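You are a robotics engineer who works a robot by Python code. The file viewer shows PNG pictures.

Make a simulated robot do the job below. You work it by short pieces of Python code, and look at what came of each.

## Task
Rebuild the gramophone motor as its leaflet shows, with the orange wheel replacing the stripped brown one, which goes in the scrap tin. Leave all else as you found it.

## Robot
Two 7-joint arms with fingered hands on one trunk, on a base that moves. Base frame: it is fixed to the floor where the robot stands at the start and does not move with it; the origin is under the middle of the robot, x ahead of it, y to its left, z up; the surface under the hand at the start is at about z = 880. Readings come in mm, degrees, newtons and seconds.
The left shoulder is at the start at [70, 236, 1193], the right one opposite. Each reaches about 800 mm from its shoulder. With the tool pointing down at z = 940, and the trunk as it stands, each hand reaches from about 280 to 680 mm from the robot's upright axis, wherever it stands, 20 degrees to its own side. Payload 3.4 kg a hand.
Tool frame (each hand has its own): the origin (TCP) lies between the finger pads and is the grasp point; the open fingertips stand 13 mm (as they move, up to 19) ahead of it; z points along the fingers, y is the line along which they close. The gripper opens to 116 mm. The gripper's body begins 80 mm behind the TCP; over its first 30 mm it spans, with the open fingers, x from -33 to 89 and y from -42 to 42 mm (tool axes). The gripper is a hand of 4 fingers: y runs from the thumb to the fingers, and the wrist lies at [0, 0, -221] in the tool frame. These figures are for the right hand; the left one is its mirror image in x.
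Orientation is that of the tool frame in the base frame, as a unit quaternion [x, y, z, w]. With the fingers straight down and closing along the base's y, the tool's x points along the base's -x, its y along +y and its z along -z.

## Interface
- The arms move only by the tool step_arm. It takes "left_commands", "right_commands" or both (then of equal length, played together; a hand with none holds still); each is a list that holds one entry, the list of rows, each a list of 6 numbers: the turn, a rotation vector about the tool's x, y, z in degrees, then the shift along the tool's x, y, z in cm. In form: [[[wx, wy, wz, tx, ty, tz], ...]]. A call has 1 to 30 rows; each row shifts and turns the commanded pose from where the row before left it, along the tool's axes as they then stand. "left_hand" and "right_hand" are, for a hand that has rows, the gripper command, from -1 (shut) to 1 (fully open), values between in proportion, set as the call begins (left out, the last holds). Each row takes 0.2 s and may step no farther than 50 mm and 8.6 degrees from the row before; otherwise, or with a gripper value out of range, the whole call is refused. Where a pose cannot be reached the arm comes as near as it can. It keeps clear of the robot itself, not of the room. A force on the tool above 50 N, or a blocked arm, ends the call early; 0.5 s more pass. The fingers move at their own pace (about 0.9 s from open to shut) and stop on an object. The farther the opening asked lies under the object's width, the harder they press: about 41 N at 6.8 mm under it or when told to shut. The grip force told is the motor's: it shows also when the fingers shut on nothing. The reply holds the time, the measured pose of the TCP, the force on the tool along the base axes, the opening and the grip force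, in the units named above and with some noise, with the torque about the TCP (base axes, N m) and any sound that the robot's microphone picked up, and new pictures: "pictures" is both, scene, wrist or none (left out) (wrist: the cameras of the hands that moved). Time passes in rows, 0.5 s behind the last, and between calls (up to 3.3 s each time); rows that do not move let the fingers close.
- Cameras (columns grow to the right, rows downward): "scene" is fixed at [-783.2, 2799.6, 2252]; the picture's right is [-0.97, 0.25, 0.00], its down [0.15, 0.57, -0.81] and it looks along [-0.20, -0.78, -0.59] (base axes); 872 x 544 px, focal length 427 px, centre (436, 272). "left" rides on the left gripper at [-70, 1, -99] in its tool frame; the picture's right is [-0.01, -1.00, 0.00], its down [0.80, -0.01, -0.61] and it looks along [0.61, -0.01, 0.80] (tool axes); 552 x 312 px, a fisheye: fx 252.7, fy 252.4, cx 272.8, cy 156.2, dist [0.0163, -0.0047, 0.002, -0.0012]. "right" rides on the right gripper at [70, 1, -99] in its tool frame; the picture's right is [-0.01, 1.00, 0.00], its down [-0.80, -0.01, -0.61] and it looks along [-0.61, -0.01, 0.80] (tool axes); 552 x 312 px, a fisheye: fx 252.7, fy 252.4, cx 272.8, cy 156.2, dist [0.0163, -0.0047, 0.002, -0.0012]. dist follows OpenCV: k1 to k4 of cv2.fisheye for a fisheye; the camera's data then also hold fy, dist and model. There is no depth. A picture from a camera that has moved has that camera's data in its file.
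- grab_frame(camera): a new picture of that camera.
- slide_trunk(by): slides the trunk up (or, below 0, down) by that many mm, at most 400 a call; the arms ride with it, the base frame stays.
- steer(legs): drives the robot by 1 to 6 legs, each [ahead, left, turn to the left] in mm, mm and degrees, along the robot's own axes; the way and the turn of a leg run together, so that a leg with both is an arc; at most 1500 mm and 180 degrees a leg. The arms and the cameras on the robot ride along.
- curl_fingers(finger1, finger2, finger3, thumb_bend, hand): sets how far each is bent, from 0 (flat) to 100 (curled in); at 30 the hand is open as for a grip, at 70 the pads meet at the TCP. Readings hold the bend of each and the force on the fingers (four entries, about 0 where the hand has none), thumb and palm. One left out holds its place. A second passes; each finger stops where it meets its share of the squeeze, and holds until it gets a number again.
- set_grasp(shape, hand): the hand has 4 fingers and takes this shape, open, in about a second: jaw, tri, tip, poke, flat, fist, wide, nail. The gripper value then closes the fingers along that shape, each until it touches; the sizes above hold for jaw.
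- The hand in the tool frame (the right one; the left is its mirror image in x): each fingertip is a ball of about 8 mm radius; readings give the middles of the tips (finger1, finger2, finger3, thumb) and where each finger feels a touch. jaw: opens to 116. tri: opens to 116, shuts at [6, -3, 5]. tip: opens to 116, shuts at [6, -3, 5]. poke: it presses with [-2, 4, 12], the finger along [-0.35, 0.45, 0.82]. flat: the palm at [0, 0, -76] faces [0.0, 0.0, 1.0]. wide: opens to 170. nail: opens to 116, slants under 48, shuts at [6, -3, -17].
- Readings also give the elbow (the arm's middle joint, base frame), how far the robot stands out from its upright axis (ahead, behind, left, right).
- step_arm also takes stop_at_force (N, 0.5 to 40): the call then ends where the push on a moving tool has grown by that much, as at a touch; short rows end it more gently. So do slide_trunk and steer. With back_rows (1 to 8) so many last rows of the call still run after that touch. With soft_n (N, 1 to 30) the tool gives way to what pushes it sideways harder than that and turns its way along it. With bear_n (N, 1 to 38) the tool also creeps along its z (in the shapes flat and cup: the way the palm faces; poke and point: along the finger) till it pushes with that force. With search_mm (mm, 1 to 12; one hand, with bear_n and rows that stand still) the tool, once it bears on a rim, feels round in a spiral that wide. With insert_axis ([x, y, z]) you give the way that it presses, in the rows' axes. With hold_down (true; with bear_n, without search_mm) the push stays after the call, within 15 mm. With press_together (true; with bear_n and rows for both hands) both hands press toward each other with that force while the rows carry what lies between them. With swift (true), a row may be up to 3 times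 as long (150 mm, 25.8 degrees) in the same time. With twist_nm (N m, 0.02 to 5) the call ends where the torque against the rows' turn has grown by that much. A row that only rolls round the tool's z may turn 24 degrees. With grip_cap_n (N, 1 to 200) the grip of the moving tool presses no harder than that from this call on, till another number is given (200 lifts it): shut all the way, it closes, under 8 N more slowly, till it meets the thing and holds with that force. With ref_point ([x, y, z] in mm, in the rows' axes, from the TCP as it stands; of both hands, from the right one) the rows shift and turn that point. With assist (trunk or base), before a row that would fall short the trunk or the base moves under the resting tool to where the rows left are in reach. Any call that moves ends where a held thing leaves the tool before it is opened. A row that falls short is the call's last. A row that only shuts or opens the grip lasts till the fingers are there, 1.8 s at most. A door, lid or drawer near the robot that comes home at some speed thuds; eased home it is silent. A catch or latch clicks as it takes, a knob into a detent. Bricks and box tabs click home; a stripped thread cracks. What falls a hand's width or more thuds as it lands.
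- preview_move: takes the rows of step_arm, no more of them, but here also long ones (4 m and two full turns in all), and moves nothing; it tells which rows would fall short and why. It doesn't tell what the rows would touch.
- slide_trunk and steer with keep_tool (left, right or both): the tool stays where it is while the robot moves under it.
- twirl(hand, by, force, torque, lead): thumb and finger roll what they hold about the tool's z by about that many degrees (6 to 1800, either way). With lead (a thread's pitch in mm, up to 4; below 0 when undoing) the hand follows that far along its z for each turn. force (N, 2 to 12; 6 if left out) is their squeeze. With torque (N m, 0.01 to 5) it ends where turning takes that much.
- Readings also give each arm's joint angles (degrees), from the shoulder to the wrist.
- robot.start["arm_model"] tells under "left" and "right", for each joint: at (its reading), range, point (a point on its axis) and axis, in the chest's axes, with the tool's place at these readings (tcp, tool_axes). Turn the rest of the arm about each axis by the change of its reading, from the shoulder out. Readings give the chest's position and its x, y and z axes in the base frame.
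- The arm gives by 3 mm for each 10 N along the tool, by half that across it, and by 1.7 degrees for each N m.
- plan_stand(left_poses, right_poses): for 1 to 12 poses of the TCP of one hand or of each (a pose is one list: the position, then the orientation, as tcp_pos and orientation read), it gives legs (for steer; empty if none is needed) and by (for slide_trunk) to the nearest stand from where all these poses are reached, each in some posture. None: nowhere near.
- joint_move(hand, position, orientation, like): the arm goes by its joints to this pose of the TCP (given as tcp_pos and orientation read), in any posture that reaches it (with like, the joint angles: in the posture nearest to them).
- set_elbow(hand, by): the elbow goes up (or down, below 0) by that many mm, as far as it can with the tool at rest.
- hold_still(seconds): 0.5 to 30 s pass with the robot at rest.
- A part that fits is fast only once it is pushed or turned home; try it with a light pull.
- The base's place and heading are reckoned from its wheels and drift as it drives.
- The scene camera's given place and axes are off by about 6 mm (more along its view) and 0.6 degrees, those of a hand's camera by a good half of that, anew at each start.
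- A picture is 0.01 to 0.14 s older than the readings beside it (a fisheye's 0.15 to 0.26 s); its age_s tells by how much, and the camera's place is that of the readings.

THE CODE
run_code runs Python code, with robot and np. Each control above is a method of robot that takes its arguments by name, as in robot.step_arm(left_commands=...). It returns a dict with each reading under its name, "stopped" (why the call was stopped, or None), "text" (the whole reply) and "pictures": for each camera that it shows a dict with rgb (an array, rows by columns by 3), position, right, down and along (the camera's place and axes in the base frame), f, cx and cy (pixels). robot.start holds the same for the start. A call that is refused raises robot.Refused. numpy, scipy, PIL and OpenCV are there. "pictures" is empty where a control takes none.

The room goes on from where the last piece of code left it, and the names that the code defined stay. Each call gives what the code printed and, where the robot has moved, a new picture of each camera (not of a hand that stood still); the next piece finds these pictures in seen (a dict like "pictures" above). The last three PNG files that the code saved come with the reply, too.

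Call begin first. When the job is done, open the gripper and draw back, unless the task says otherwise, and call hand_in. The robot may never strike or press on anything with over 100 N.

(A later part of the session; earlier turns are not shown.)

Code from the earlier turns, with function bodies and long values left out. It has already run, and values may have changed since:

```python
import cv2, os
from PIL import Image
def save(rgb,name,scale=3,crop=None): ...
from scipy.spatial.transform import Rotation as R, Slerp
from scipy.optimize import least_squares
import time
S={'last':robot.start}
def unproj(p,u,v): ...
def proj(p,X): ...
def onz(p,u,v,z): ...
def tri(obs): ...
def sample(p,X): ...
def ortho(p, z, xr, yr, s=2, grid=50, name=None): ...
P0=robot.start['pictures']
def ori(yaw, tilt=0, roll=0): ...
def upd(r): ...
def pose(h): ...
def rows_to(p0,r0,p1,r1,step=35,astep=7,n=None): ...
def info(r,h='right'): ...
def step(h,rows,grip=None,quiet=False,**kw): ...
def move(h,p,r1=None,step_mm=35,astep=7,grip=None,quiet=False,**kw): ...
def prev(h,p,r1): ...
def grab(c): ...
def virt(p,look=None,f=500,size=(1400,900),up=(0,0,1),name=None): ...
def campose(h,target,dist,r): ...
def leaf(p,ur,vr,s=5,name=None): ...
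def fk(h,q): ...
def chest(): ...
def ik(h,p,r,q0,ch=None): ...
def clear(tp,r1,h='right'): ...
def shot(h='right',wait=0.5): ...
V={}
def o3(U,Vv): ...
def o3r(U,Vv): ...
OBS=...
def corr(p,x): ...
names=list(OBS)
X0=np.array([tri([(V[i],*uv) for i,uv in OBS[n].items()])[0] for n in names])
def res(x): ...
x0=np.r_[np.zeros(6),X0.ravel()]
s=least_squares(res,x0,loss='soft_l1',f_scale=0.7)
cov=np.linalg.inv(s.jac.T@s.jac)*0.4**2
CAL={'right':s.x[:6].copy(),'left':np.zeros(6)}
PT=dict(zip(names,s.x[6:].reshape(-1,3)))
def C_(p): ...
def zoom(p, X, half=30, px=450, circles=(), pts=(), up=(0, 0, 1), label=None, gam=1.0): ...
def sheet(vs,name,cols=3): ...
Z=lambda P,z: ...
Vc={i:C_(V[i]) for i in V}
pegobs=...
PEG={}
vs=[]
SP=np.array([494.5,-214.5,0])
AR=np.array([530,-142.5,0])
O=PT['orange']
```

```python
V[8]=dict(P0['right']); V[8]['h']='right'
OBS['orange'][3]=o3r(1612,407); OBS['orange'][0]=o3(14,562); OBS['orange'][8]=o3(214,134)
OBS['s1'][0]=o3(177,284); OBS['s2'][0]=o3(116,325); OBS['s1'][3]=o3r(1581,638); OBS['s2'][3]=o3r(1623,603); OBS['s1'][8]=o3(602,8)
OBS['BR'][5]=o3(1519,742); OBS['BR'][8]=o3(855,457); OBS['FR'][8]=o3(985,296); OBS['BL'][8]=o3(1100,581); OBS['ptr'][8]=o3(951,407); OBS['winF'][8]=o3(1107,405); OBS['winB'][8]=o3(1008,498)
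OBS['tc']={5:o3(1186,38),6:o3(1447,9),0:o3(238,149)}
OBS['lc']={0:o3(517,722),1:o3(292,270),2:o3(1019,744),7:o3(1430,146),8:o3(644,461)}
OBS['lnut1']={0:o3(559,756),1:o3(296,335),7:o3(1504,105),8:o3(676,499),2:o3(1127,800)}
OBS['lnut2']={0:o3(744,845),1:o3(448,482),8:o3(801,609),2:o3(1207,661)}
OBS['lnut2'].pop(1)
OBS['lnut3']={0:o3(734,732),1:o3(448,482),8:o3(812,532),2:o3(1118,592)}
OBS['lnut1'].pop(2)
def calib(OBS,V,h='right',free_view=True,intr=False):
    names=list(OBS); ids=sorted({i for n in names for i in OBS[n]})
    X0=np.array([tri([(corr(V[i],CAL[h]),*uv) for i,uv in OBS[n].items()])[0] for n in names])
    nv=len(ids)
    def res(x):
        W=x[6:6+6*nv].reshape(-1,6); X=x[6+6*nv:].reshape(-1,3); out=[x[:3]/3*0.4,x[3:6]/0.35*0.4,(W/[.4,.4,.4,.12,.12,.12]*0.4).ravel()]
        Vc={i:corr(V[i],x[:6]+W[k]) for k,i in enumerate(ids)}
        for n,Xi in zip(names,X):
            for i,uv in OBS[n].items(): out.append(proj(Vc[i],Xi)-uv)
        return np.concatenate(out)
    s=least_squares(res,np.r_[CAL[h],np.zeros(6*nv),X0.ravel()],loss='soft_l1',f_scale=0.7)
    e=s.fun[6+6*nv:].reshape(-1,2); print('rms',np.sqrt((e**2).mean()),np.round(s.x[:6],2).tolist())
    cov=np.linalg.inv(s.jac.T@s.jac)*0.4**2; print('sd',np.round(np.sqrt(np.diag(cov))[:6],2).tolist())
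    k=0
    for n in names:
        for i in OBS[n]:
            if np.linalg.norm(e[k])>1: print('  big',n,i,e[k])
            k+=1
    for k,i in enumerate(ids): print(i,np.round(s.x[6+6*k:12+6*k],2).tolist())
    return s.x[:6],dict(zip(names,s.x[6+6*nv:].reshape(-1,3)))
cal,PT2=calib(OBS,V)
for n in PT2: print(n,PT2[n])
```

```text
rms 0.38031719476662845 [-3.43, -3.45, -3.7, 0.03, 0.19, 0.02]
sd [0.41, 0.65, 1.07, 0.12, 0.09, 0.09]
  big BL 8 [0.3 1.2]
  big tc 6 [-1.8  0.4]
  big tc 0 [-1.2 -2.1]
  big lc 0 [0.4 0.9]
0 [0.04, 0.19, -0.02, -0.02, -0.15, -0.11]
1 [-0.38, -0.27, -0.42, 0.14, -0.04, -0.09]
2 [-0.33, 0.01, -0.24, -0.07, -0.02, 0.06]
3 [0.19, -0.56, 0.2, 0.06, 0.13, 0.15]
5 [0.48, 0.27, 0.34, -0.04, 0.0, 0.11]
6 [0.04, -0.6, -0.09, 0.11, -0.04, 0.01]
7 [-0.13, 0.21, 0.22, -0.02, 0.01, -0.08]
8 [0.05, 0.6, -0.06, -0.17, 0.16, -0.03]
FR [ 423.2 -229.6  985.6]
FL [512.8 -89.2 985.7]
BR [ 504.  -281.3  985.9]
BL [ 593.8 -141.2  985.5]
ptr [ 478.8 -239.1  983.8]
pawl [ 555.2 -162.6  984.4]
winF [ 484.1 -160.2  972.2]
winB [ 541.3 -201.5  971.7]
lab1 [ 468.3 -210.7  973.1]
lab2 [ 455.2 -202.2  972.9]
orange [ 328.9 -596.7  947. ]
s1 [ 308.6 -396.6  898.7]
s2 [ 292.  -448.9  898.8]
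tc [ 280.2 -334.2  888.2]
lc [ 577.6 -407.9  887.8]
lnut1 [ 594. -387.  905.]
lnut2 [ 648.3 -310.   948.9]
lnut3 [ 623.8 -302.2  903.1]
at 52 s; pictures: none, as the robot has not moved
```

```python
CAL['right']=cal; PT=PT2; Vc={i:C_(V[i]) for i in V}
r=move('right',[400,-400,1060],ori(-30,0))
ZERO=[0,0,0,0,0,0]
ims=[]; TIPS={}
for sh in ['tip','nail','tri']:
    r=upd(robot.set_grasp(shape=sh,hand='right')); print(sh,r['right_grip_width'],r['right_fingertips'],r['right_bend'])
    for g in ([-0.2,-0.45,-0.6,-0.8] if sh!='tri' else [-0.45,-0.7]):
        r=step('right',[ZERO]*3,grip=g,quiet=True); print(g,r['right_grip_width'],r['right_fingertips'],r['right_bend'])
        if g in(-0.45,-0.8,-0.7): ims.append(cv2.resize(grab('right')['rgb'],None,fx=1.4,fy=1.4,interpolation=cv2.INTER_CUBIC))
sheet(ims,'a.png',2)
```

```text
r t 54.6 pos [400.3, -399.2, 1059.4] yaw -29.8 z [0.001, -0.002, -1.0] F [0.2, -0.4, 0.5] M [-0.03, 0.03, 0.04] w 166.9 gf 0.0 stop None
tip 116.1 [[18.5, 68.1, 4.0], [-19.1, 67.7, 3.6], [-19.5, -67.7, 3.3], [19.6, -67.7, 4.2]] [28.0, 28.0, 28.0, 29.0]
-0.2 45.6 [[18.7, 30.4, 4.6], [-19.0, 30.6, 4.9], [-19.2, -30.3, 5.0], [19.2, -31.1, 4.1]] [54.0, 54.0, 55.0, 54.0]
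-0.45 31.5 [[19.2, 24.1, 5.2], [-19.0, 23.8, 5.0], [-19.1, -24.2, 5.4], [19.2, -24.6, 3.8]] [59.0, 59.0, 59.0, 59.0]
-0.6 22.9 [[18.4, 18.3, 5.5], [-19.3, 18.2, 5.0], [-19.1, -18.9, 4.5], [18.7, -19.5, 5.5]] [62.0, 62.0, 62.0, 62.0]
-0.8 11.1 [[19.0, 12.5, 4.2], [-18.4, 12.5, 5.0], [-19.3, -13.1, 5.7], [18.3, -14.2, 5.4]] [67.0, 66.0, 66.0, 66.0]
nail 114.8 [[18.5, 63.9, 4.8], [-18.7, 63.6, 5.0], [-19.1, -64.1, 4.6], [18.3, -64.6, 5.3]] [31.0, 31.0, 31.0, 30.0]
-0.2 46.0 [[19.4, 27.0, -13.4], [-18.7, 26.9, -14.2], [-19.3, -26.2, -14.4], [19.6, -27.7, -14.8]] [60.0, 59.0, 59.0, 48.0]
-0.45 31.7 [[19.4, 23.0, -17.9], [-19.5, 22.9, -18.1], [-18.6, -23.0, -17.5], [19.3, -24.0, -18.7]] [63.0, 63.0, 63.0, 48.0]
-0.6 23.3 [[18.7, 19.0, -17.2], [-19.0, 19.2, -16.2], [-18.8, -19.0, -17.0], [19.4, -20.2, -16.8]] [67.0, 67.0, 67.0, 48.0]
-0.8 11.8 [[18.8, 13.9, -17.5], [-19.2, 14.4, -16.6], [-19.3, -14.6, -16.6], [18.4, -13.8, -17.9]] [72.0, 72.0, 72.0, 48.0]
tri 114.3 [[18.7, 66.2, 4.7], [-19.9, 65.3, 5.1], [-18.6, -64.8, 5.4], [19.4, -63.1, 5.9]] [31.0, 31.0, 31.0, 31.0]
-0.45 32.0 [[18.9, 22.7, 4.3], [-18.8, 22.4, 4.4], [-18.8, -24.6, 4.2], [19.3, -24.0, 5.1]] [60.0, 60.0, 59.0, 59.0]
-0.7 16.7 [[19.5, 15.5, 4.8], [-19.6, 16.3, 4.4], [-19.1, -15.7, 5.1], [18.9, -16.9, 5.5]] [65.0, 65.0, 64.0, 64.0]
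at 73 s; pictures: scene, right, a.png
```

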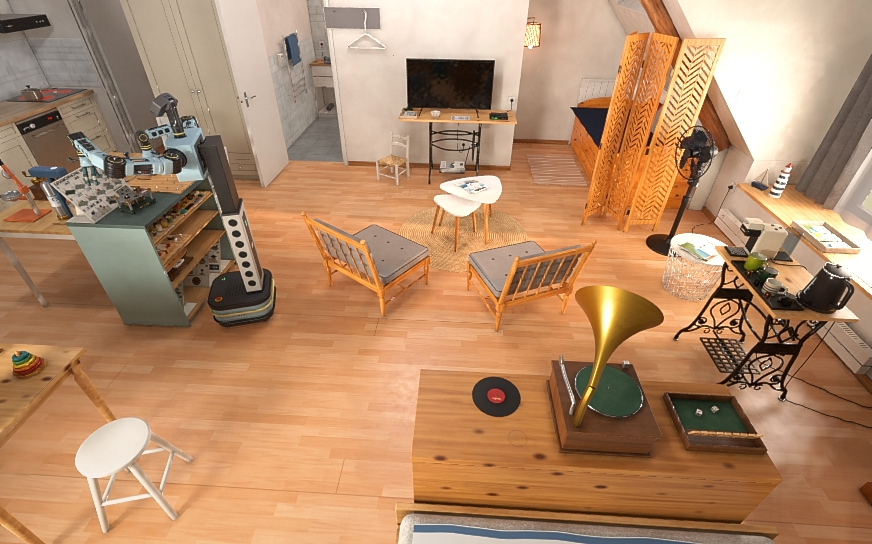

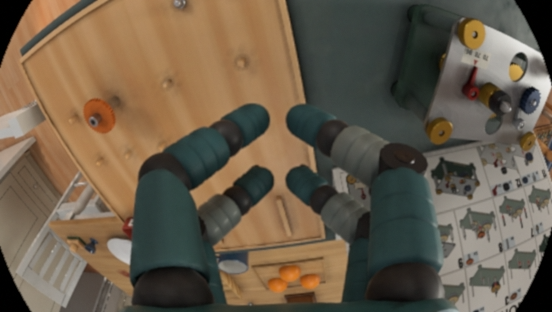

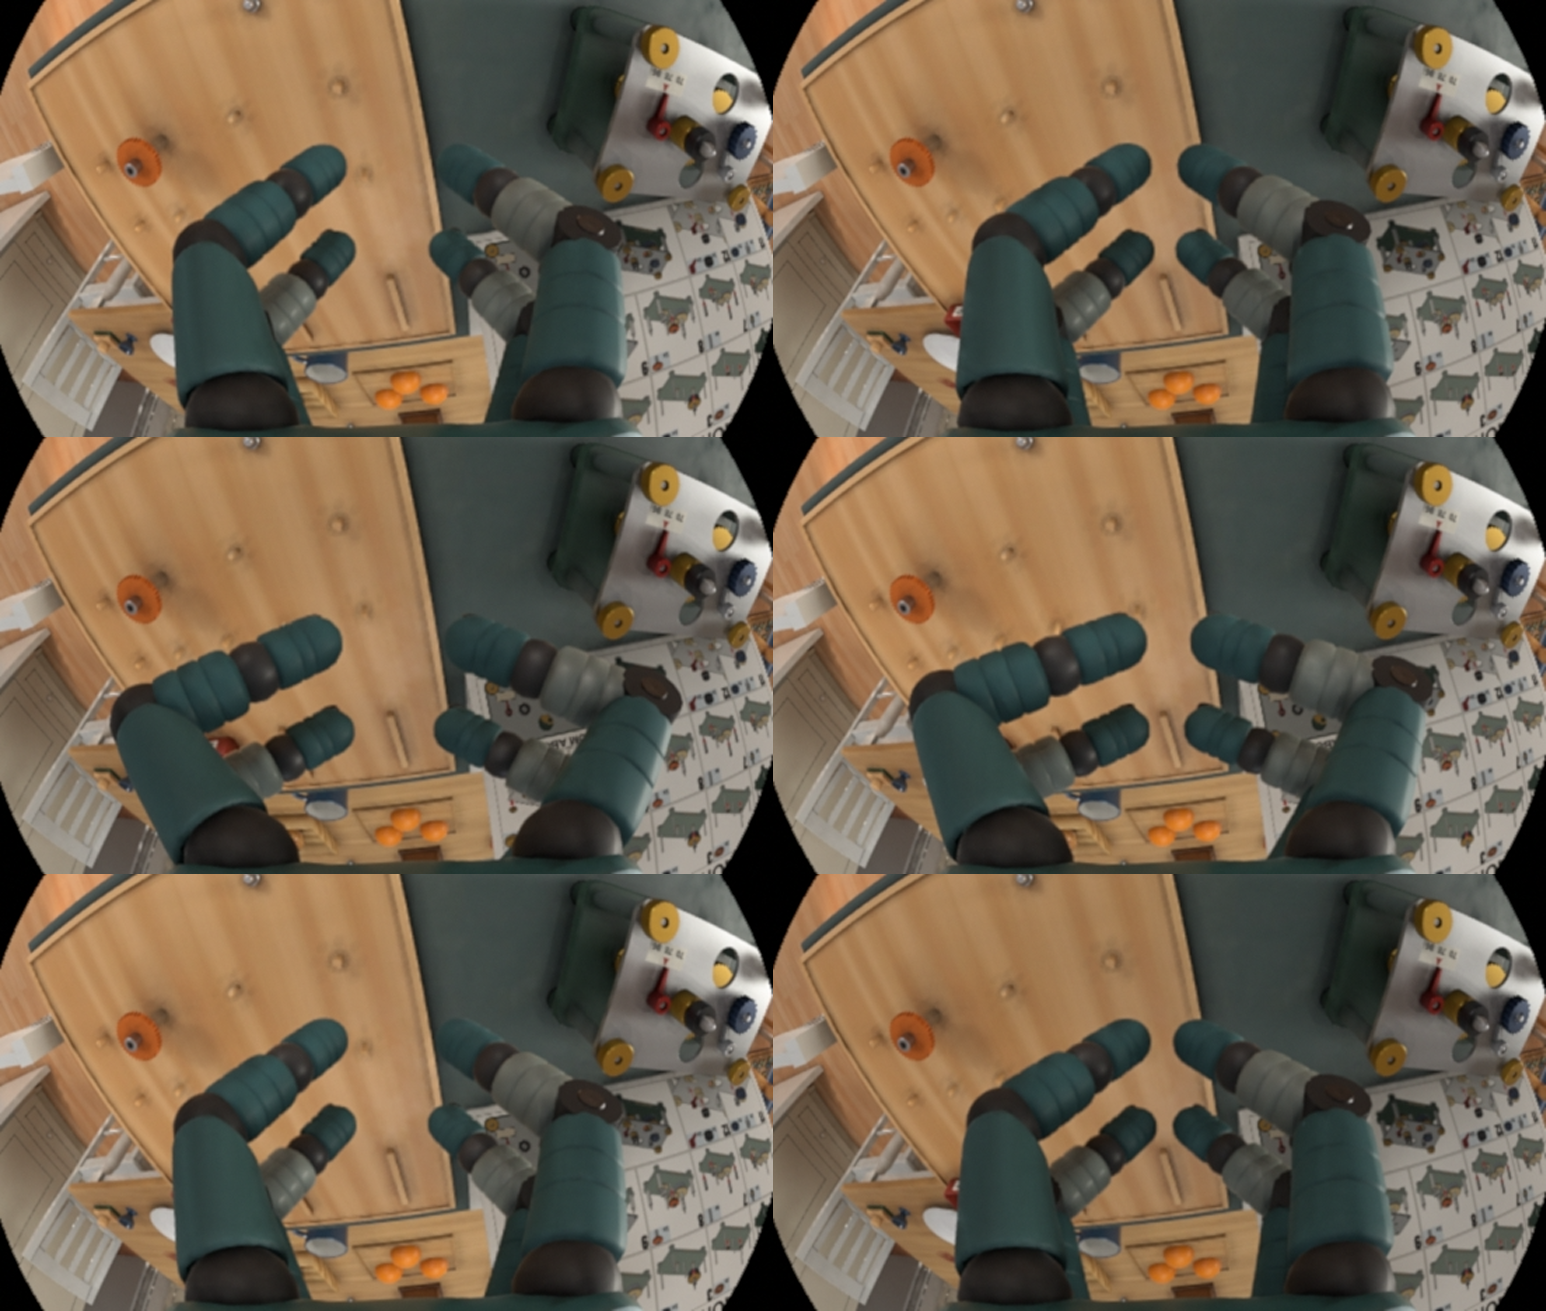

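```python
def G(w): return w/58.-1
def meas(h='right',n=3):
    rs=[upd(robot.hold_still(seconds=0.5)) for _ in range(n)]
    p=np.mean([r[h+'_tcp_pos'] for r in rs],0); q=R.from_quat([r[h+'_orientation'] for r in rs]).mean()
    d=dict(S['last']); d[h+'_tcp_pos']=p.tolist(); d[h+'_orientation']=q.as_quat().tolist()
    for k in ['contact_force','moment','fingertips','finger forces']: d[h+'_'+k]=np.round(np.mean([r[h+'_'+k] for r in rs],0),2).tolist()
    S['last']=d; return d
PIN=np.array([19,0,5.])
def pin(h='right',ref=None):
    p,r=pose(h); return p+r.apply(PIN if ref is None else ref)
def goto(P,r1,h='right',ref=None,tol=0.35,it=3,step_mm=30,**kw):
    ref=PIN if ref is None else np.array(ref,float)
    tp=np.array(P,float)-r1.apply(ref)
    r=move(h,tp,r1,step_mm=step_mm,quiet=True,**kw)
    if r['stopped'] or 'short' in r['text']: info(r,h); return r
    for k in range(it+1):
        d=meas(h,2 if k==0 else 3); p,q=pose(h)
        e=np.linalg.norm(p+q.apply(ref)-P); ea=np.degrees((q.inv()*r1).magnitude())
        if (e<tol and ea<0.3) or k==it: break
        r=move(h,tp,r1,quiet=True)
    print('goto',np.array(P,float),'at',pin(h,ref),'ang err %.2f'%ea,'F',d[h+'_contact_force'],'w',d[h+'_grip_width'])
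    return d
def shot(h='right',n=2):
    d=meas(h,n); g=robot.grab_frame(camera=h); p=dict(g['pictures'][h]); p['h']=h
    p['tcp']=np.array(d[h+'_tcp_pos']); p['rot']=R.from_quat(d[h+'_orientation']); p['tips']=np.array(d[h+'_fingertips'])
    # camera pose from the averaged tool pose and the given mount
    M=MOUNT[h]; p['position']=p['tcp']+p['rot'].apply(M[0]); p['right'],p['down'],p['along']=[p['rot'].apply(a) for a in M[1:]]
    return p
MOUNT={}
for h in ['right','left']:
    acc=[]
    src=[(robot.start['pictures'][h],robot.start)]
    for k in range(4):
        g=robot.grab_frame(camera=h); src.append((g['pictures'][h],g))
    for p_,r_ in src:
        if h+'_tcp_pos' not in r_: continue
        q=R.from_quat(r_[h+'_orientation']).inv()
        acc.append([q.apply(p_['position']-r_[h+'_tcp_pos']),q.apply(p_['right']),q.apply(p_['down']),q.apply(p_['along'])])
    MOUNT[h]=np.mean(acc,0); print(h,len(acc),np.round(MOUNT[h],3).tolist(),np.round(np.std(acc,0)[0],2))
r=upd(robot.set_grasp(shape='tip',hand='right'))
step('right',[ZERO]*2,grip=G(36),quiet=True)
SP=np.array([494.3,-213.0,0]); MY=-32.55
t0=time.time()
goto(Z(SP,1030),ori(MY)); print(time.time()-t0)
p=shot(); V[9]=p; c=C_(p)
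def tipsW(p): return p['tcp']+p['rot'].apply(p['tips'])
def balls(v,p,rad=8):
    for T in tipsW(p):
        u=proj(v,T); rr=v['f']*rad/np.linalg.norm(T-v['position'])
        cv2.circle(v['im'],(int(u[0]*8),int(u[1]*8)),int(rr*8),(255,120,120),1,cv2.LINE_AA,3)
    return v
v=zoom(c,Z(SP,1010),60,900,[(Z(SP,999.5),11.5),(Z(SP,972.5),11.5,(255,255,0))],gam=0.7); balls(v,p); sheet([v],'a.png',1)
```

```text
right 1 [[71.202, 0.513, -98.799], [-0.006, 1.0, 0.002], [-0.795, -0.004, -0.606], [-0.606, -0.005, 0.795]] [0. 0. 0.]
left 1 [[-72.7, 1.397, -98.697], [-0.008, -1.0, -0.002], [0.794, -0.005, -0.608], [0.608, -0.007, 0.794]] [0. 0. 0.]
goto [ 494.3 -213.  1030. ] at [ 491.7 -211.7 1031.3] ang err 0.60 F [0.5, -0.1, 0.53] w 35.1
8.62629771232605
at 86 s; pictures: scene, right, a.png
```

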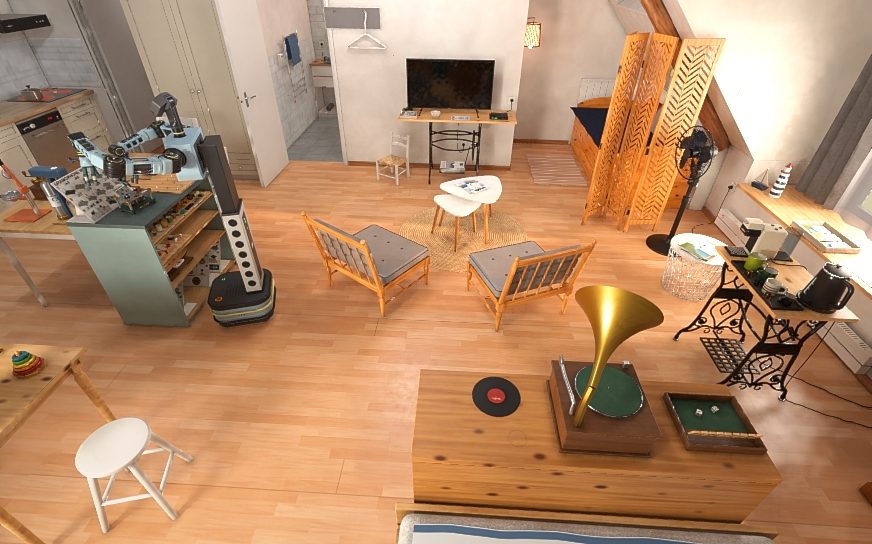

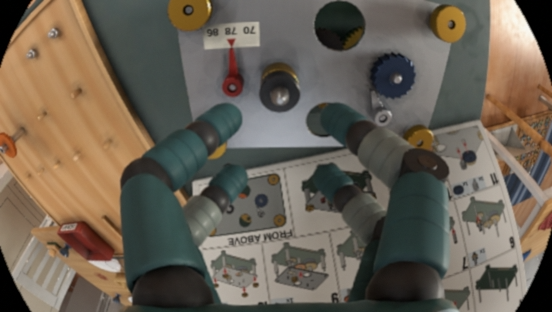

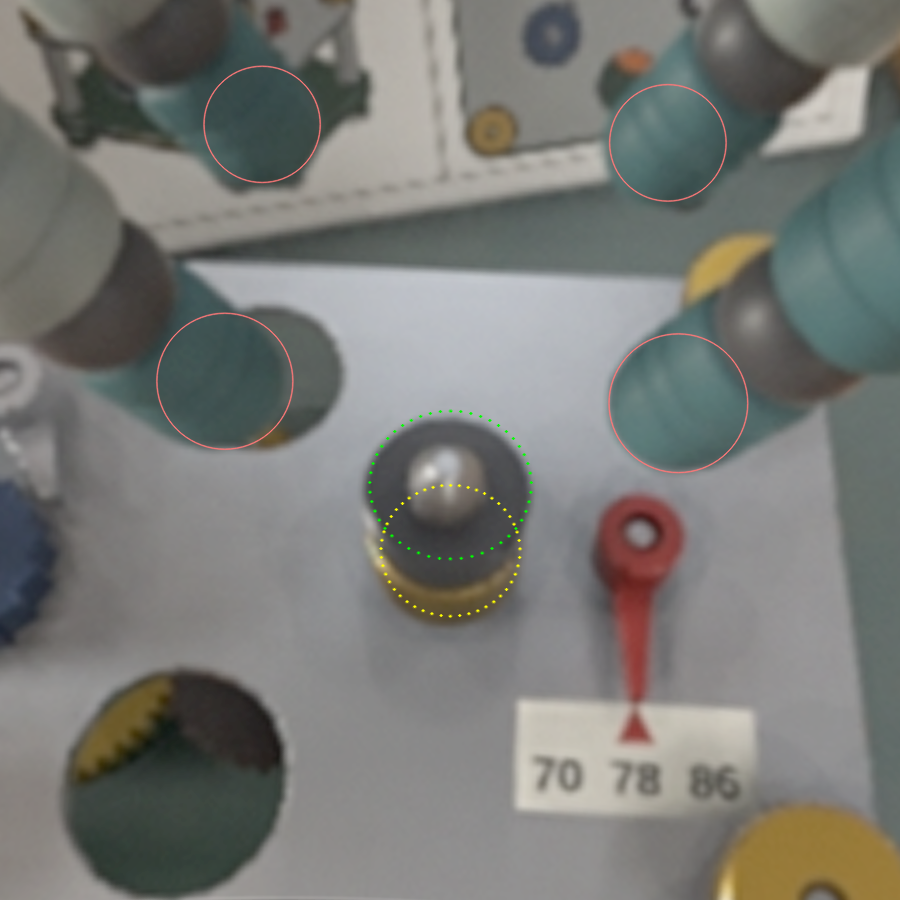

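```python
def rd(r,h='right'):
    q=R.from_quat(r[h+'_orientation']); return np.array(r[h+'_tcp_pos']),np.degrees((q*ori(MY).inv()).as_rotvec())
for k in range(5):
    r=upd(robot.hold_still(seconds=0.5)); a,b=rd(r); print(r['clock'],a,np.round(b,2).tolist(),r['chest position'],r['right_joint angles'])
for rows in ([ZERO],[ZERO],[[0,0,0,0.1,0,0]],[ZERO],[[0,0,0,0.1,0,0]],[[0,0,0,-0.1,0,0]],[[0,0,0,-0.1,0,0]],[[0,0,0,0,0,-0.1]],[[0,0,0,0,0,0.1]]):
    r=step('right',rows,quiet=True); a,b=rd(r); d=meas('right',2); a2,b2=rd(d); print(rows,a,np.round(b,2).tolist(),a2)
g=robot.grab_frame(camera='right'); print(g.keys(),g['text'])
print(robot.hold_still(seconds=0.5)['text'])
```

```text
86.9 [ 507.6 -222.1 1036.4] [-0.06, -0.22, -0.55] [3.5, 0.6, 1318.8] [90.9, 47.3, -101.2, 93.6, 89.6, -79.3, -10.7]
87.4 [ 507.6 -222.1 1036.4] [-0.06, -0.22, -0.55] [3.5, 0.6, 1318.8] [90.9, 47.3, -101.2, 93.6, 89.6, -79.3, -10.7]
87.9 [ 507.6 -222.1 1036.4] [-0.06, -0.22, -0.55] [3.5, 0.6, 1318.8] [90.9, 47.3, -101.2, 93.6, 89.6, -79.3, -10.7]
88.4 [ 507.6 -222.1 1036.4] [-0.06, -0.22, -0.55] [3.5, 0.6, 1318.8] [90.9, 47.3, -101.2, 93.6, 89.6, -79.3, -10.7]
88.9 [ 507.6 -222.1 1036.4] [-0.06, -0.22, -0.55] [3.5, 0.6, 1318.8] [90.9, 47.3, -101.2, 93.6, 89.6, -79.3, -10.7]
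[[0, 0, 0, 0, 0, 0]] [ 507.6 -222.1 1036.4] [-0.06, -0.22, -0.55] [ 507.6 -222.1 1036.4]
[[0, 0, 0, 0, 0, 0]] [ 507.6 -222.1 1036.4] [-0.06, -0.22, -0.55] [ 507.6 -222.1 1036.4]
[[0, 0, 0, 0.1, 0, 0]] [ 506.5 -220.9 1036.3] [-0.06, -0.22, -0.55] [ 506.4 -220.8 1036.5]
[[0, 0, 0, 0, 0, 0]] [ 506.4 -220.8 1036.5] [-0.06, -0.22, -0.55] [ 506.4 -220.8 1036.5]
[[0, 0, 0, 0.1, 0, 0]] [ 506.2 -220.4 1036.3] [-0.06, -0.22, -0.55] [ 506.5 -220.2 1036.6]
[[0, 0, 0, -0.1, 0, 0]] [ 507.1 -222.3 1036.5] [-0.06, -0.22, -0.55] [ 507.2 -222.3 1036.6]
[[0, 0, 0, -0.1, 0, 0]] [ 507.3 -222.3 1036.5] [-0.06, -0.22, -0.55] [ 508.6 -221.5 1036.5]
[[0, 0, 0, 0, 0, -0.1]] [ 506.5 -222.9 1037.9] [-0.17, -0.19, -0.55] [ 506.6 -222.9 1038. ]
[[0, 0, 0, 0, 0, 0.1]] [ 506.6 -222.9 1037.9] [-0.06, -0.22, -0.55] [ 508.6 -221.5 1038.2]
dict_keys(['stopped', 'text', 'taken', 'pictures']) taken
clock: 102.4
left_tcp_pos: [477.6, 201.9, 1251.3]
left_orientation: [0.0, 1.0, 0.001, 0.0]
left_contact_force: [-0.2, 0.7, 0.9]
left_mean force: [0.06, 0.32, 0.21]
left_moment: [0.02, -0.03, 0.0]
left_grip_width: 115.7
left_grip_force: 0.0
left_shape: jaw
left_bend: [30.0, 30.0, 30.0, 30.0]
left_finger forces: [0.0, 0.0, 0.1, 0.1, 0.0, 0.1]
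left_fingertips: [[-18.8, 66.1, 5.5], [19.3, 65.1, 4.4], [19.3, -67.1, 5.8], [-19.6, -66.1, 4.9]]
left_joint angles: [108.4, 45.5, -86.3, 94.3, -75.6, 105.5, -38.8]
left_elbow: [271.8, 411.3, 1385.3]
right_tcp_pos: [508.7, -221.5, 1038.3]
right_orientation: [0.285, 0.959, 0.0, 0.002]
right_contact_force: [0.4, 0.8, 0.7]
right_mean force: [0.04, 0.39, -0.09]
right_moment: [-0.01, 0.02, -0.01]
right_grip_width: 35.1
right_grip_force: 0.0
right_shape: tip
right_bend: [58.0, 58.0, 58.0, 58.0]
right_finger forces: [0.0, 0.0, 0.0, 0.1, 0.1, 0.1]
right_fingertips: [[18.9, 26.1, 5.3], [-18.7, 26.7, 4.5], [-19.2, -25.8, 5.2], [19.4, -25.5, 4.3]]
right_joint angles: [90.8, 47.1, -101.0, 93.5, 89.5, -79.3, -10.6]
right_elbow: [275.1, -417.0, 1315.2]
trunk travel left (down, up): [-821.0, 119.0]
robot x, y, heading: [0.3, 0.8, -0.2]
stands out: [574.0, 263.0, 478.0, 487.0]
chest position: [3.6, 0.6, 1318.8]
chest axes: [[1.0, 0.0, -0.0031], [0.0, 1.0, 0.0001], [0.0031, -0.0001, 1.0]]
at 102 s; pictures: scene
```

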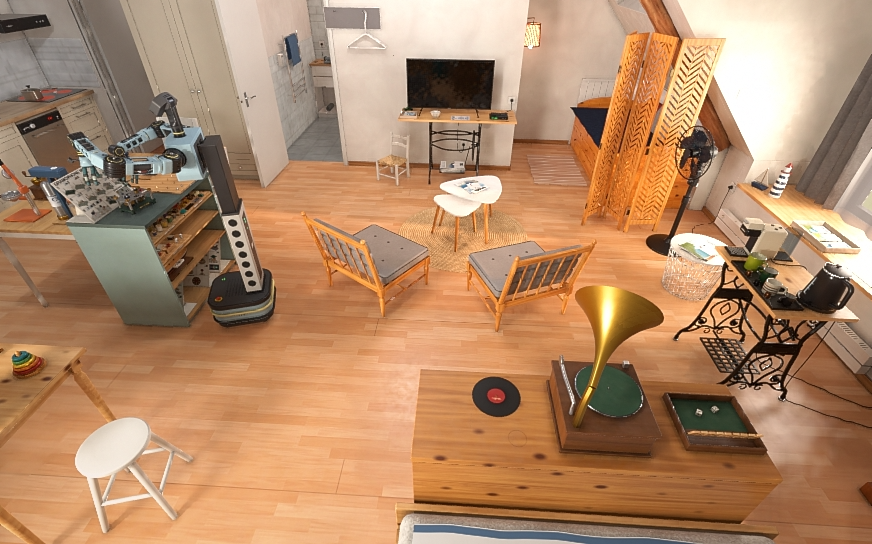

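```python
def gray(im): return cv2.GaussianBlur(cv2.cvtColor(im,cv2.COLOR_RGB2GRAY).astype(np.float32),(0,0),1.5)
def plane_patch(c,cen,z,half,s=4):
    return ortho(c,z,(cen[0]-half,cen[0]+half),(cen[1]-half,cen[1]+half),s,grid=0)
def reg(a,b,s=4,mode=cv2.MOTION_TRANSLATION):
    W=np.eye(2,3,dtype=np.float32)
    cc,W=cv2.findTransformECC(gray(a),gray(b),W,mode,(3,200,1e-6))
    ctr=np.array([a.shape[1]/2,a.shape[0]/2,1]); d=W@ctr-ctr[:2]
    return np.array([-d[1],-d[0]])/s,np.degrees(np.arctan2(W[1,0],W[0,0])),cc
ref=shot(n=1); cref=C_(ref); cen=(462,-222); A=plane_patch(cref,cen,972.5,20)
cmd=np.zeros(3)
for st in [(0,0),(1,0),(1,0),(1,0),(1,0),(-1,0),(-1,0),(-1,0),(-1,0),(0,1),(0,1),(0,1),(0,-1),(0,-1),(0,-1),(0.3,0),(0.3,0),(0.3,0),(0.3,0)]:
    d=np.array([*st,0.]); cmd+=d
    step('right',[[0,0,0,*map(float,ori(MY).inv().apply(d)/10)]],quiet=True)
    p=shot(n=1); c=dict(cref); c['rgb']=p['rgb']
    sh,_,cc=reg(A,plane_patch(c,cen,972.5,20))
    sh2,_,cc=reg(A,plane_patch(C_(p),cen,972.5,20))
    print('cmd',cmd,'read',p['tcp']-ref['tcp'],'seen',np.round(-sh,2).tolist(),'resid',np.round(sh2,2).tolist(),S['last']['right_joint angles'],S['last']['chest position'])
```

```text
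cmd [0. 0. 0.] read [0. 0. 0.] seen [-0.02, 0.0] resid [0.02, -0.0] [90.8, 47.1, -101.0, 93.5, 89.5, -79.3, -10.6] [3.6, 0.6, 1318.8]
cmd [1. 0. 0.] read [0. 0. 0.] seen [-0.0, -0.01] resid [0.0, 0.01] [90.8, 47.1, -101.0, 93.5, 89.5, -79.3, -10.6] [3.5, 0.6, 1318.8]
cmd [2. 0. 0.] read [ 0.  -1.1 -2.1] seen [1.2, -0.39] resid [-1.35, -0.27] [90.7, 47.0, -101.0, 93.1, 89.6, -79.3, -10.9] [3.5, 0.6, 1318.8]
cmd [3. 0. 0.] read [ 1.4 -0.5 -1.7] seen [2.05, -0.53] resid [-0.76, 0.39] [90.7, 46.9, -100.9, 93.0, 89.5, -79.3, -10.9] [3.5, 0.6, 1318.8]
cmd [4. 0. 0.] read [ 2.9 -2.6 -0.6] seen [3.11, -0.64] resid [-0.26, -1.84] [90.7, 46.7, -100.9, 92.6, 89.6, -79.4, -11.1] [3.5, 0.6, 1318.8]
cmd [3. 0. 0.] read [ 2.8 -0.9 -2.3] seen [2.36, -0.52] resid [0.3, 0.11] [90.7, 46.9, -100.9, 92.8, 89.6, -79.4, -11.0] [3.6, 0.6, 1318.8]
cmd [2. 0. 0.] read [ 1.6 -0.3 -1.6] seen [1.68, -0.33] resid [-0.19, 0.37] [90.6, 46.9, -100.9, 93.0, 89.5, -79.3, -10.9] [3.6, 0.6, 1318.8]
cmd [1. 0. 0.] read [ 0.2 -1.6 -2.3] seen [0.75, -0.95] resid [-0.71, -0.17] [90.6, 47.1, -100.9, 93.3, 89.5, -79.3, -10.8] [3.6, 0.6, 1318.8]
cmd [0. 0. 0.] read [-0.2 -1.1 -1.2] seen [0.11, -0.58] resid [-0.41, -0.27] [90.7, 47.2, -100.9, 93.5, 89.4, -79.4, -10.7] [3.6, 0.6, 1318.8]
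cmd [0. 1. 0.] read [ 0.   0.1 -0.5] seen [-0.1, 0.01] resid [0.06, 0.2] [90.7, 47.2, -100.8, 93.5, 89.4, -79.4, -10.6] [3.6, 0.6, 1318.8]
cmd [0. 2. 0.] read [-1.   1.3 -1.6] seen [-0.48, 1.38] resid [-0.65, 0.28] [90.7, 47.0, -100.8, 93.6, 89.4, -79.5, -10.3] [3.6, 0.6, 1318.8]
cmd [0. 3. 0.] read [-1.1  1.7 -1.7] seen [-0.19, 1.71] resid [-1.03, 0.38] [90.6, 47.0, -100.8, 93.7, 89.4, -79.4, -10.2] [3.6, 0.6, 1318.8]
cmd [0. 2. 0.] read [-1.2  1.7 -1.5] seen [-0.88, 2.04] resid [-0.44, 0.0] [90.6, 47.0, -100.8, 93.7, 89.4, -79.4, -10.2] [3.5, 0.6, 1318.8]
cmd [0. 1. 0.] read [-1. -1. -1.] seen [-0.33, 0.5] resid [-0.76, -1.28] [90.6, 47.1, -100.7, 93.6, 89.4, -79.5, -10.5] [3.6, 0.6, 1318.8]
cmd [0. 0. 0.] read [ 0.  -0.9 -1.2] seen [-0.15, -0.32] resid [0.05, -0.33] [90.6, 47.2, -100.7, 93.6, 89.4, -79.5, -10.6] [3.6, 0.6, 1318.8]
cmd [0.3 0.  0. ] read [ 0.3 -1.  -1.7] seen [-0.18, -1.02] resid [0.35, 0.39] [90.6, 47.3, -100.7, 93.5, 89.4, -79.5, -10.7] [3.5, 0.6, 1318.8]
cmd [0.6 0.  0. ] read [ 0.3 -1.  -1.6] seen [-0.17, -1.02] resid [0.34, 0.36] [90.6, 47.3, -100.7, 93.5, 89.4, -79.5, -10.7] [3.5, 0.6, 1318.8]
cmd [0.9 0.  0. ] read [ 0.8 -0.7 -1.8] seen [0.14, -0.9] resid [0.53, 0.59] [90.5, 47.2, -100.7, 93.4, 89.4, -79.5, -10.7] [3.5, 0.6, 1318.8]
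cmd [1.2 0.  0. ] read [ 1.2 -0.4 -1.4] seen [0.73, -0.53] resid [0.37, 0.44] [90.5, 47.1, -100.7, 93.3, 89.4, -79.5, -10.7] [3.6, 0.6, 1318.8]
at 121 s; pictures: scene
```

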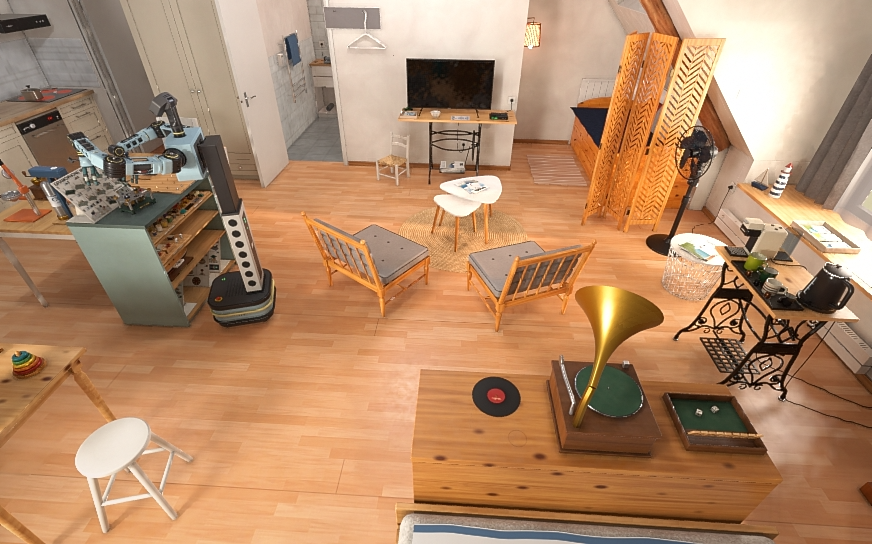

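```python
def rawshot(h='right'):
    r=upd(robot.hold_still(seconds=0.5)); g=robot.grab_frame(camera=h); p=dict(g['pictures'][h]); p['h']=h
    p['tcp']=np.array(r[h+'_tcp_pos']); p['rot']=R.from_quat(r[h+'_orientation']); p['tips']=np.array(r[h+'_fingertips']); p['q']=r[h+'_joint angles']
    c,Cx=chest(); p['fk']=c+Cx@fk(h,p['q'])[0]
    return p
ref=rawshot(); cref=C_(ref); A=plane_patch(cref,cen,972.5,20)
cmd=np.zeros(3); mm=[]
for st in [(2,0,0),(2,0,0),(-2,0,0),(-2,0,0),(0,2,0),(0,2,0),(0,-2,0),(0,-2,0),(0,0,2),(0,0,2),(0,0,-2),(0,0,-2)]:
    d=np.array(st,float); cmd+=d
    step('right',[[0,0,0,*map(float,ori(MY).inv().apply(d)/10)]],quiet=True)
    p=rawshot(); c=dict(cref); c['rgb']=p['rgb']
    sh,_,cc=reg(A,plane_patch(c,cen,972.5,20))
    sh2,_,cc=reg(A,plane_patch(C_(p),cen,972.5,20))
    m=p['rot'].inv().apply(p['position']-p['tcp']); mm.append(m)
    print('cmd',cmd,'read',p['tcp']-ref['tcp'],'cam',p['position']-ref['position'],'fk',p['fk']-ref['fk'],'seen',np.round(-sh,2).tolist(),'resid',np.round(sh2,2).tolist(),m)
print(np.mean(mm,0),np.std(mm,0))
```

```text
cmd [2. 0. 0.] read [ 2.7 -0.3  0.6] cam [ 2.8 -1.  -0.6] fk [ 1.6 -0.4  0.6] seen [1.6, -0.27] resid [1.07, -0.81] [ 70.7  -0.2 -99.8]
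cmd [4. 0. 0.] read [4.5 0.  1.4] cam [ 5.  -0.6 -1.3] fk [ 3.5 -0.7 -0.3] seen [4.03, -0.4] resid [0.69, -0.21] [ 70.4   0.1 -98.3]
cmd [2. 0. 0.] read [1.8 0.  1.2] cam [ 2.9 -0.8 -1.2] fk [ 1.7 -0.8  0.4] seen [2.16, -0.79] resid [0.61, -0.07] [ 69.8   0.2 -98.6]
cmd [0. 0. 0.] read [-0.1 -0.2  0.9] cam [-0.4 -1.2 -1.3] fk [-0.4 -0.7  0.4] seen [-0.35, -0.41] resid [-0.36, -0.52] [ 70.8  -0.7 -98.8]
cmd [0. 2. 0.] read [0.  2.7 0.3] cam [ 0.2  2.1 -1.4] fk [-0.9  1.1 -0.4] seen [-0.38, 1.89] resid [0.76, 0.47] [ 70.4  -0.1 -99.4]
cmd [0. 4. 0.] read [0.  5.3 1.2] cam [ 0.6  4.6 -0.4] fk [-0.3  3.3  0.2] seen [-0.28, 3.66] resid [0.61, 0.84] [ 70.    0.  -99.5]
cmd [0. 2. 0.] read [-0.4  1.4  0.5] cam [-0.6  2.3  0.2] fk [-0.5  1.4  0.8] seen [-0.22, 1.83] resid [-0.28, 0.22] [  71.5    0.9 -100.9]
cmd [0. 0. 0.] read [-0.4 -0.9  1.5] cam [-0.5 -0.8 -0.3] fk [-0.4 -0.8  0.8] seen [-0.31, -0.81] resid [-0.28, -0.28] [ 71.    0.3 -99.4]
cmd [0. 0. 2.] read [-0.1 -0.2  2.3] cam [ 0.2 -0.3  0.8] fk [-0.1 -0.5  2.1] seen [0.16, -0.94] resid [0.31, 0.11] [ 70.6   0.4 -99.6]
cmd [0. 0. 4.] read [-0.3 -0.1  5.4] cam [0.3 0.1 3.1] fk [ 0.5 -0.4  4.8] seen [0.66, -1.24] resid [-0.05, 0.33] [ 70.5   0.8 -98.8]
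cmd [0. 0. 2.] read [ 0.1 -0.6  4.2] cam [ 0.4 -1.   0.6] fk [ 0.4 -0.9  2.7] seen [0.74, -0.69] resid [-0.22, -0.46] [ 70.4   0.1 -97.5]
cmd [0. 0. 0.] read [-0.1 -0.4  0.1] cam [0.6 0.  0.7] fk [-0.1 -1.2 -0.9] seen [0.01, -0.53] resid [0.73, 0.07] [  70.5    1.  -101.7]
[ 70.5   0.2 -99.4] [0.4 0.5 1.1]
at 135 s; pictures: scene
```

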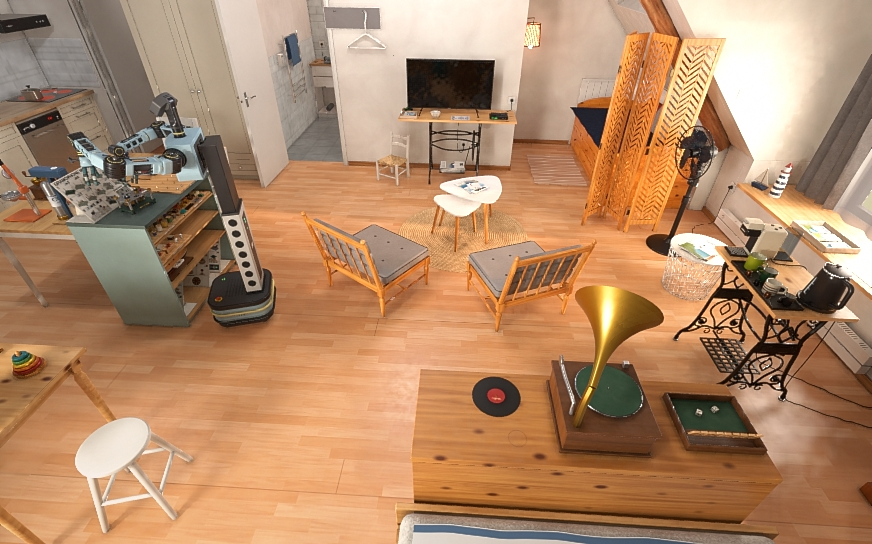

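```python
EST={}; MLOG={'right':[],'left':[]}; RLOG=[]
def est_reset(h,r=None):
    r=S['last'] if r is None else r
    EST[h]=dict(p=np.array(r[h+'_tcp_pos'],float),r=R.from_quat(r[h+'_orientation']),v=1.0)
def est_update(h,r):
    E=EST[h]; F=np.linalg.norm(r[h+'_contact_force'])
    if F>2.6: return
    m=np.array(r[h+'_tcp_pos']); q=R.from_quat(r[h+'_orientation'])
    if np.linalg.norm(m-E['p'])>4.5 or np.degrees((E['r'].inv()*q).magnitude())>1.8:
        print('  (estimate reset: off by',m-E['p'],'%.1f deg)'%np.degrees((E['r'].inv()*q).magnitude())); est_reset(h,r); return
    k=E['v']/(E['v']+1); E['p']=E['p']+k*(m-E['p']); E['r']=E['r']*R.from_rotvec(k*(E['r'].inv()*q).as_rotvec()); E['v']*=1-k
def pose(h): return EST[h]['p'].copy(),EST[h]['r']
def step(h,rows,grip=None,quiet=False,**kw):
    a={h+'_commands':[rows]}
    if grip is not None: a[h+'_hand']=float(grip)
    r=upd(robot.step_arm(**a,**kw)); E=EST[h]
    odd=r['stopped'] or 'out of reach' in r['text'] or any(k in kw for k in('bear_n','soft_n','search_mm','assist'))
    if odd: est_reset(h,r)
    else:
        ref=np.array(kw.get('ref_point',[0,0,0]),float); tot=0
        for w in rows:
            c=E['p']+E['r'].apply(ref)+E['r'].apply(np.array(w[3:],float)*10); E['r']=E['r']*R.from_rotvec(np.radians(w[:3])); E['p']=c-E['r'].apply(ref)
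            tot+=np.linalg.norm(w[3:])*10+np.linalg.norm(w[:3])
        if tot>0.5:
            E['v']+=0.02
            if tot/len(rows)<12 or not any(rows[-1]): est_update(h,r)
    RLOG.append((h,r['clock'],r[h+'_tcp_pos'],r[h+'_orientation'],r[h+'_joint angles'],r['chest position'],r['chest axes'],r[h+'_contact_force']))
    if not quiet or r['stopped'] or 'out of reach' in r['text']: info(r,h)
    else: sounds(r)
    return r
KNOWN=('clock','left_','right_','trunk travel','robot x','stands out','chest ','at ')
def sounds(r):
    for l in r['text'].split('\n'):
        if l.strip() and not l.startswith(KNOWN): print('   !',l)
    for k in r:
        if 'touch' in k or 'sound' in k: pass
def info(r,h='right'):
    k=lambda s:r.get(h+'_'+s)
    M=R.from_quat(k('orientation')).as_matrix(); yaw=np.degrees(np.arctan2(-M[1,0],-M[0,0]))
    print(h[0],'t',r.get('clock'),'pos',k('tcp_pos'),'yaw %.1f'%yaw,'F',k('mean force') or k('contact_force'),'M',k('moment'),'w',k('grip_width'),'gf',k('grip_force'),'ff',k('finger forces'),'stop',r.get('stopped'))
    sounds(r)
def move(h,p,r1=None,step_mm=30,astep=7,grip=None,quiet=True,pad=1,**kw):
    p0,r0=pose(h); r1=r0 if r1 is None else r1
    rows=rows_to(p0,r0,np.array(p,float),r1,step_mm,astep)+[ZERO]*pad
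    while rows:
        r=step(h,rows[:30],grip,quiet,**kw); rows=rows[30:]
        if r['stopped'] or 'out of reach' in r['text']: raise RuntimeError('move stopped')
    return r
def goto(P,r1=None,h='right',ref=None,step_mm=30,fine=True,**kw):
    ref=(PIN*[1 if h=='right' else -1,1,1]) if ref is None else np.array(ref,float)
    r1=pose(h)[1] if r1 is None else r1
    tp=np.array(P,float)-r1.apply(ref)
    r=move(h,tp,r1,step_mm=step_mm,**kw)
    if fine and np.linalg.norm(pose(h)[0]-tp)>0.35: r=move(h,tp,r1)
    return r
def shot(h='right'):
    p=rawshot(h); q=p['rot'].inv()
    MLOG[h].append([q.apply(p['position']-p['tcp']),q.apply(p['right']),q.apply(p['down']),q.apply(p['along'])])
    p['raw']={k:p[k] for k in('position','right','down','along','tcp','rot')}
    M=np.mean(MLOG[h],0); M[0]=(M[0]*len(MLOG[h])+M0[h]*M0n[h])/(len(MLOG[h])+M0n[h])
    Bm=R.from_matrix(M[1:].T); E=EST[h]
    rc=R.from_matrix(np.array([p['right'],p['down'],p['along']]).T)*Bm.inv(); pc=p['position']-rc.apply(M[0])
    loaded=np.linalg.norm(S['last'][h+'_mean force'])>1.5
    w=np.array([0 if loaded else 1/(E['v']+0.5),1,1]); w=w/w.sum()
    rot=R.concatenate([E['r'],p['rot'],rc]).mean(weights=w); tcp=w@np.array([E['p'],p['tcp'],pc])
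    p['tcp']=tcp; p['rot']=rot; p['position']=tcp+rot.apply(M[0]); p['right'],p['down'],p['along']=(rot*Bm).as_matrix().T
    return p
M0={'right':np.mean(mm,0),'left':np.array([-70,1,-99.])}; M0n={'right':12,'left':5}
est_reset('right'); est_reset('left')
for k in range(3):
    step('right',[[0,0,0,0,0,-0.3],ZERO],quiet=True); step('right',[[0,0,0,0,0,0.3],ZERO],quiet=True)
goto(Z(SP,1015),ori(MY))
p=shot(); V[10]=p; c=C_(p); print(p['tcp'],pose('right')[0],p['raw']['tcp'],EST['right']['v'])
v=zoom(c,Z(SP,1000),45,900,[(Z(SP,999),11.5),(Z(SP,972.5),11.5,(255,255,0))],gam=0.7); balls(v,p); sheet([v],'a.png',1)
```

```text
! right joints allow a turn about the tool's z of: [180.0, -160.0]
   ! right joints allow a turn about the tool's z of: [180.0, -160.0]
   ! right joints allow a turn about the tool's z of: [180.0, -160.0]
   ! right joints allow a turn about the tool's z of: [180.0, -160.0]
   ! right joints allow a turn about the tool's z of: [180.0, -160.0]
   ! right joints allow a turn about the tool's z of: [180.0, -160.0]
   ! right joints allow a turn about the tool's z of: [180.0, -160.0]
[ 509.9 -223.1 1020.2] [ 510.2 -223.2 1020.1] [ 509.7 -223.4 1020.6] 0.1647785206995474
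at 140 s; pictures: scene, right, a.png
```

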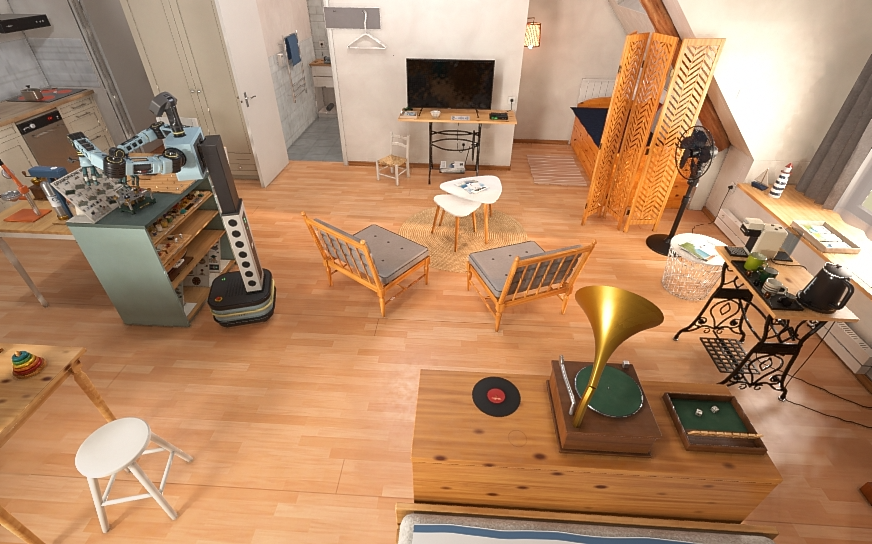

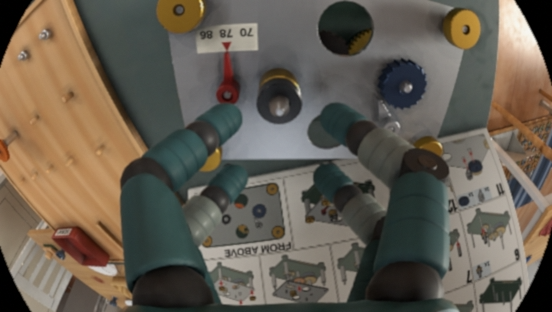

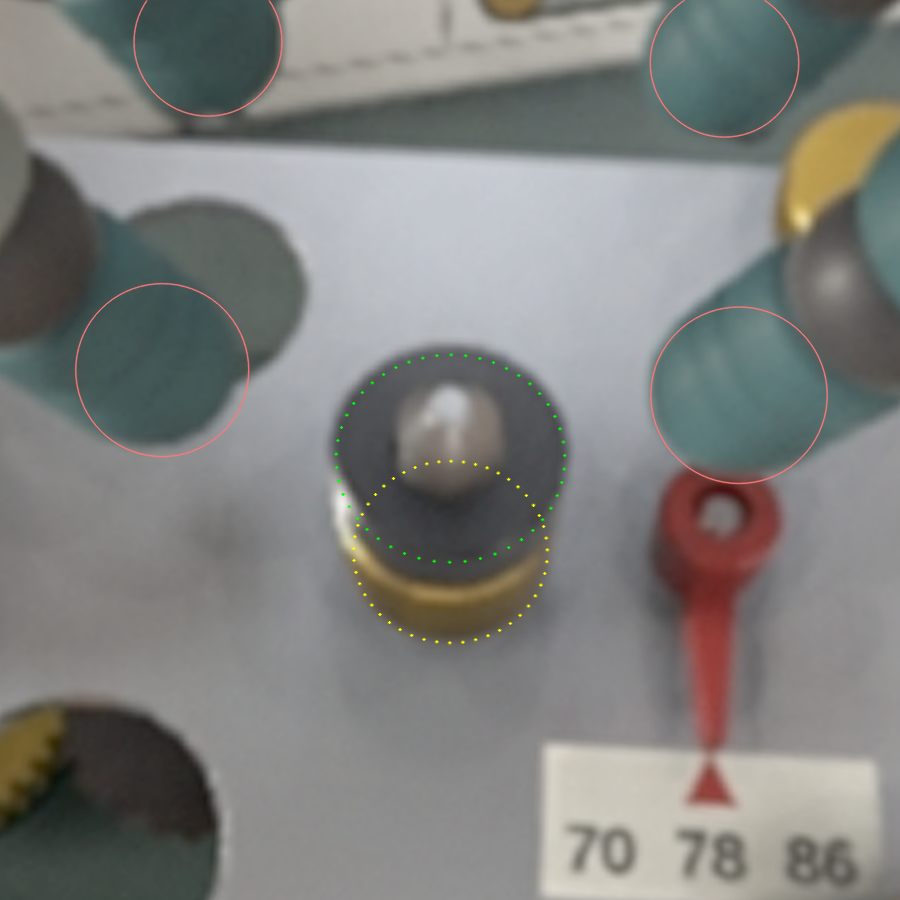

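```python
KNOWN=KNOWN+('right joints allow','left joints allow')
def down(h,dz,n=None,**kw):
    # straight along base z (dz>0 = down), guarded
    p0,r0=pose(h); n=n or max(1,int(np.ceil(abs(dz)/4)))
    rows=rows_to(p0,r0,p0-[0,0,dz],r0,n=n)+[ZERO]*2
    return step(h,rows,**kw)
def touch(r,h='right'):
    for k in r:
        if k.startswith(h) and 'touch' in k: print('   ',k,r[k])
SP=np.array([494.6,-213.2,0])
goto(Z(SP,1005),ori(MY))
r=down('right',9.5,stop_at_force=3)
print(pin())
if not r['stopped']:
    r=step('right',[ZERO]*5,grip=-1,grip_cap_n=9); print(r['right_fingertips']); touch(r)
    p=shot(); v1=zoom(C_(p),Z(SP,995),40,700,[(Z(SP,999),12)],gam=0.7); balls(v1,p)
    r=down('right',-5,n=5,stop_at_force=6); print(r['right_fingertips'])
    p=shot(); v2=zoom(C_(p),Z(SP,995),40,700,[(Z(SP,1004),12)],gam=0.7); balls(v2,p); sheet([v1,v2],'a.png',2)
```

```text
r t 142.0 pos [511.1, -221.7, 1000.6] yaw -32.5 F [-0.46, -0.08, -0.17] M [0.01, 0.03, 0.0] w 35.1 gf 0.1 ff [0.0, 0.0, 0.0, 0.1, 0.0, 0.1] stop None
[ 494.6 -212.8  995.6]
r t 144.0 pos [511.3, -222.1, 1000.2] yaw -32.5 F [0.05, 0.04, 0.24] M [0.02, -0.01, -0.02] w 10.9 gf 9.1 ff [8.4, 0.0, 0.1, 0.0, 8.9, 0.0] stop None
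[[18.7, 18.1, 4.9], [-18.9, 6.8, 3.0], [-19.0, -4.0, 3.5], [19.7, -17.0, 4.6]]
    right_touch [[19.2, 12.9, 5.4], None, None, [18.8, -11.1, 4.2]]
r t 146.3 pos [509.3, -223.2, 1001.4] yaw -32.5 F [0.84, -0.41, -6.23] M [-0.07, -0.08, -0.01] w 10.8 gf 9.1 ff [8.2, 0.0, 0.0, 0.1, 8.7, 0.1] stop stopped in row 7 (right hand): the force on the tool changed by as much as was asked; the commanded pose now lies on the row's line, as far along as the tool got
   ! stopped in row 7 (right hand): the force on the tool changed by as much as was asked; the commanded pose now lies on the row's line, as far along as the tool got
[[18.7, 18.1, 4.9], [-18.9, 6.8, 3.0], [-19.0, -4.0, 3.5], [19.7, -17.0, 4.6]]
at 147 s; pictures: scene, right, a.png
```

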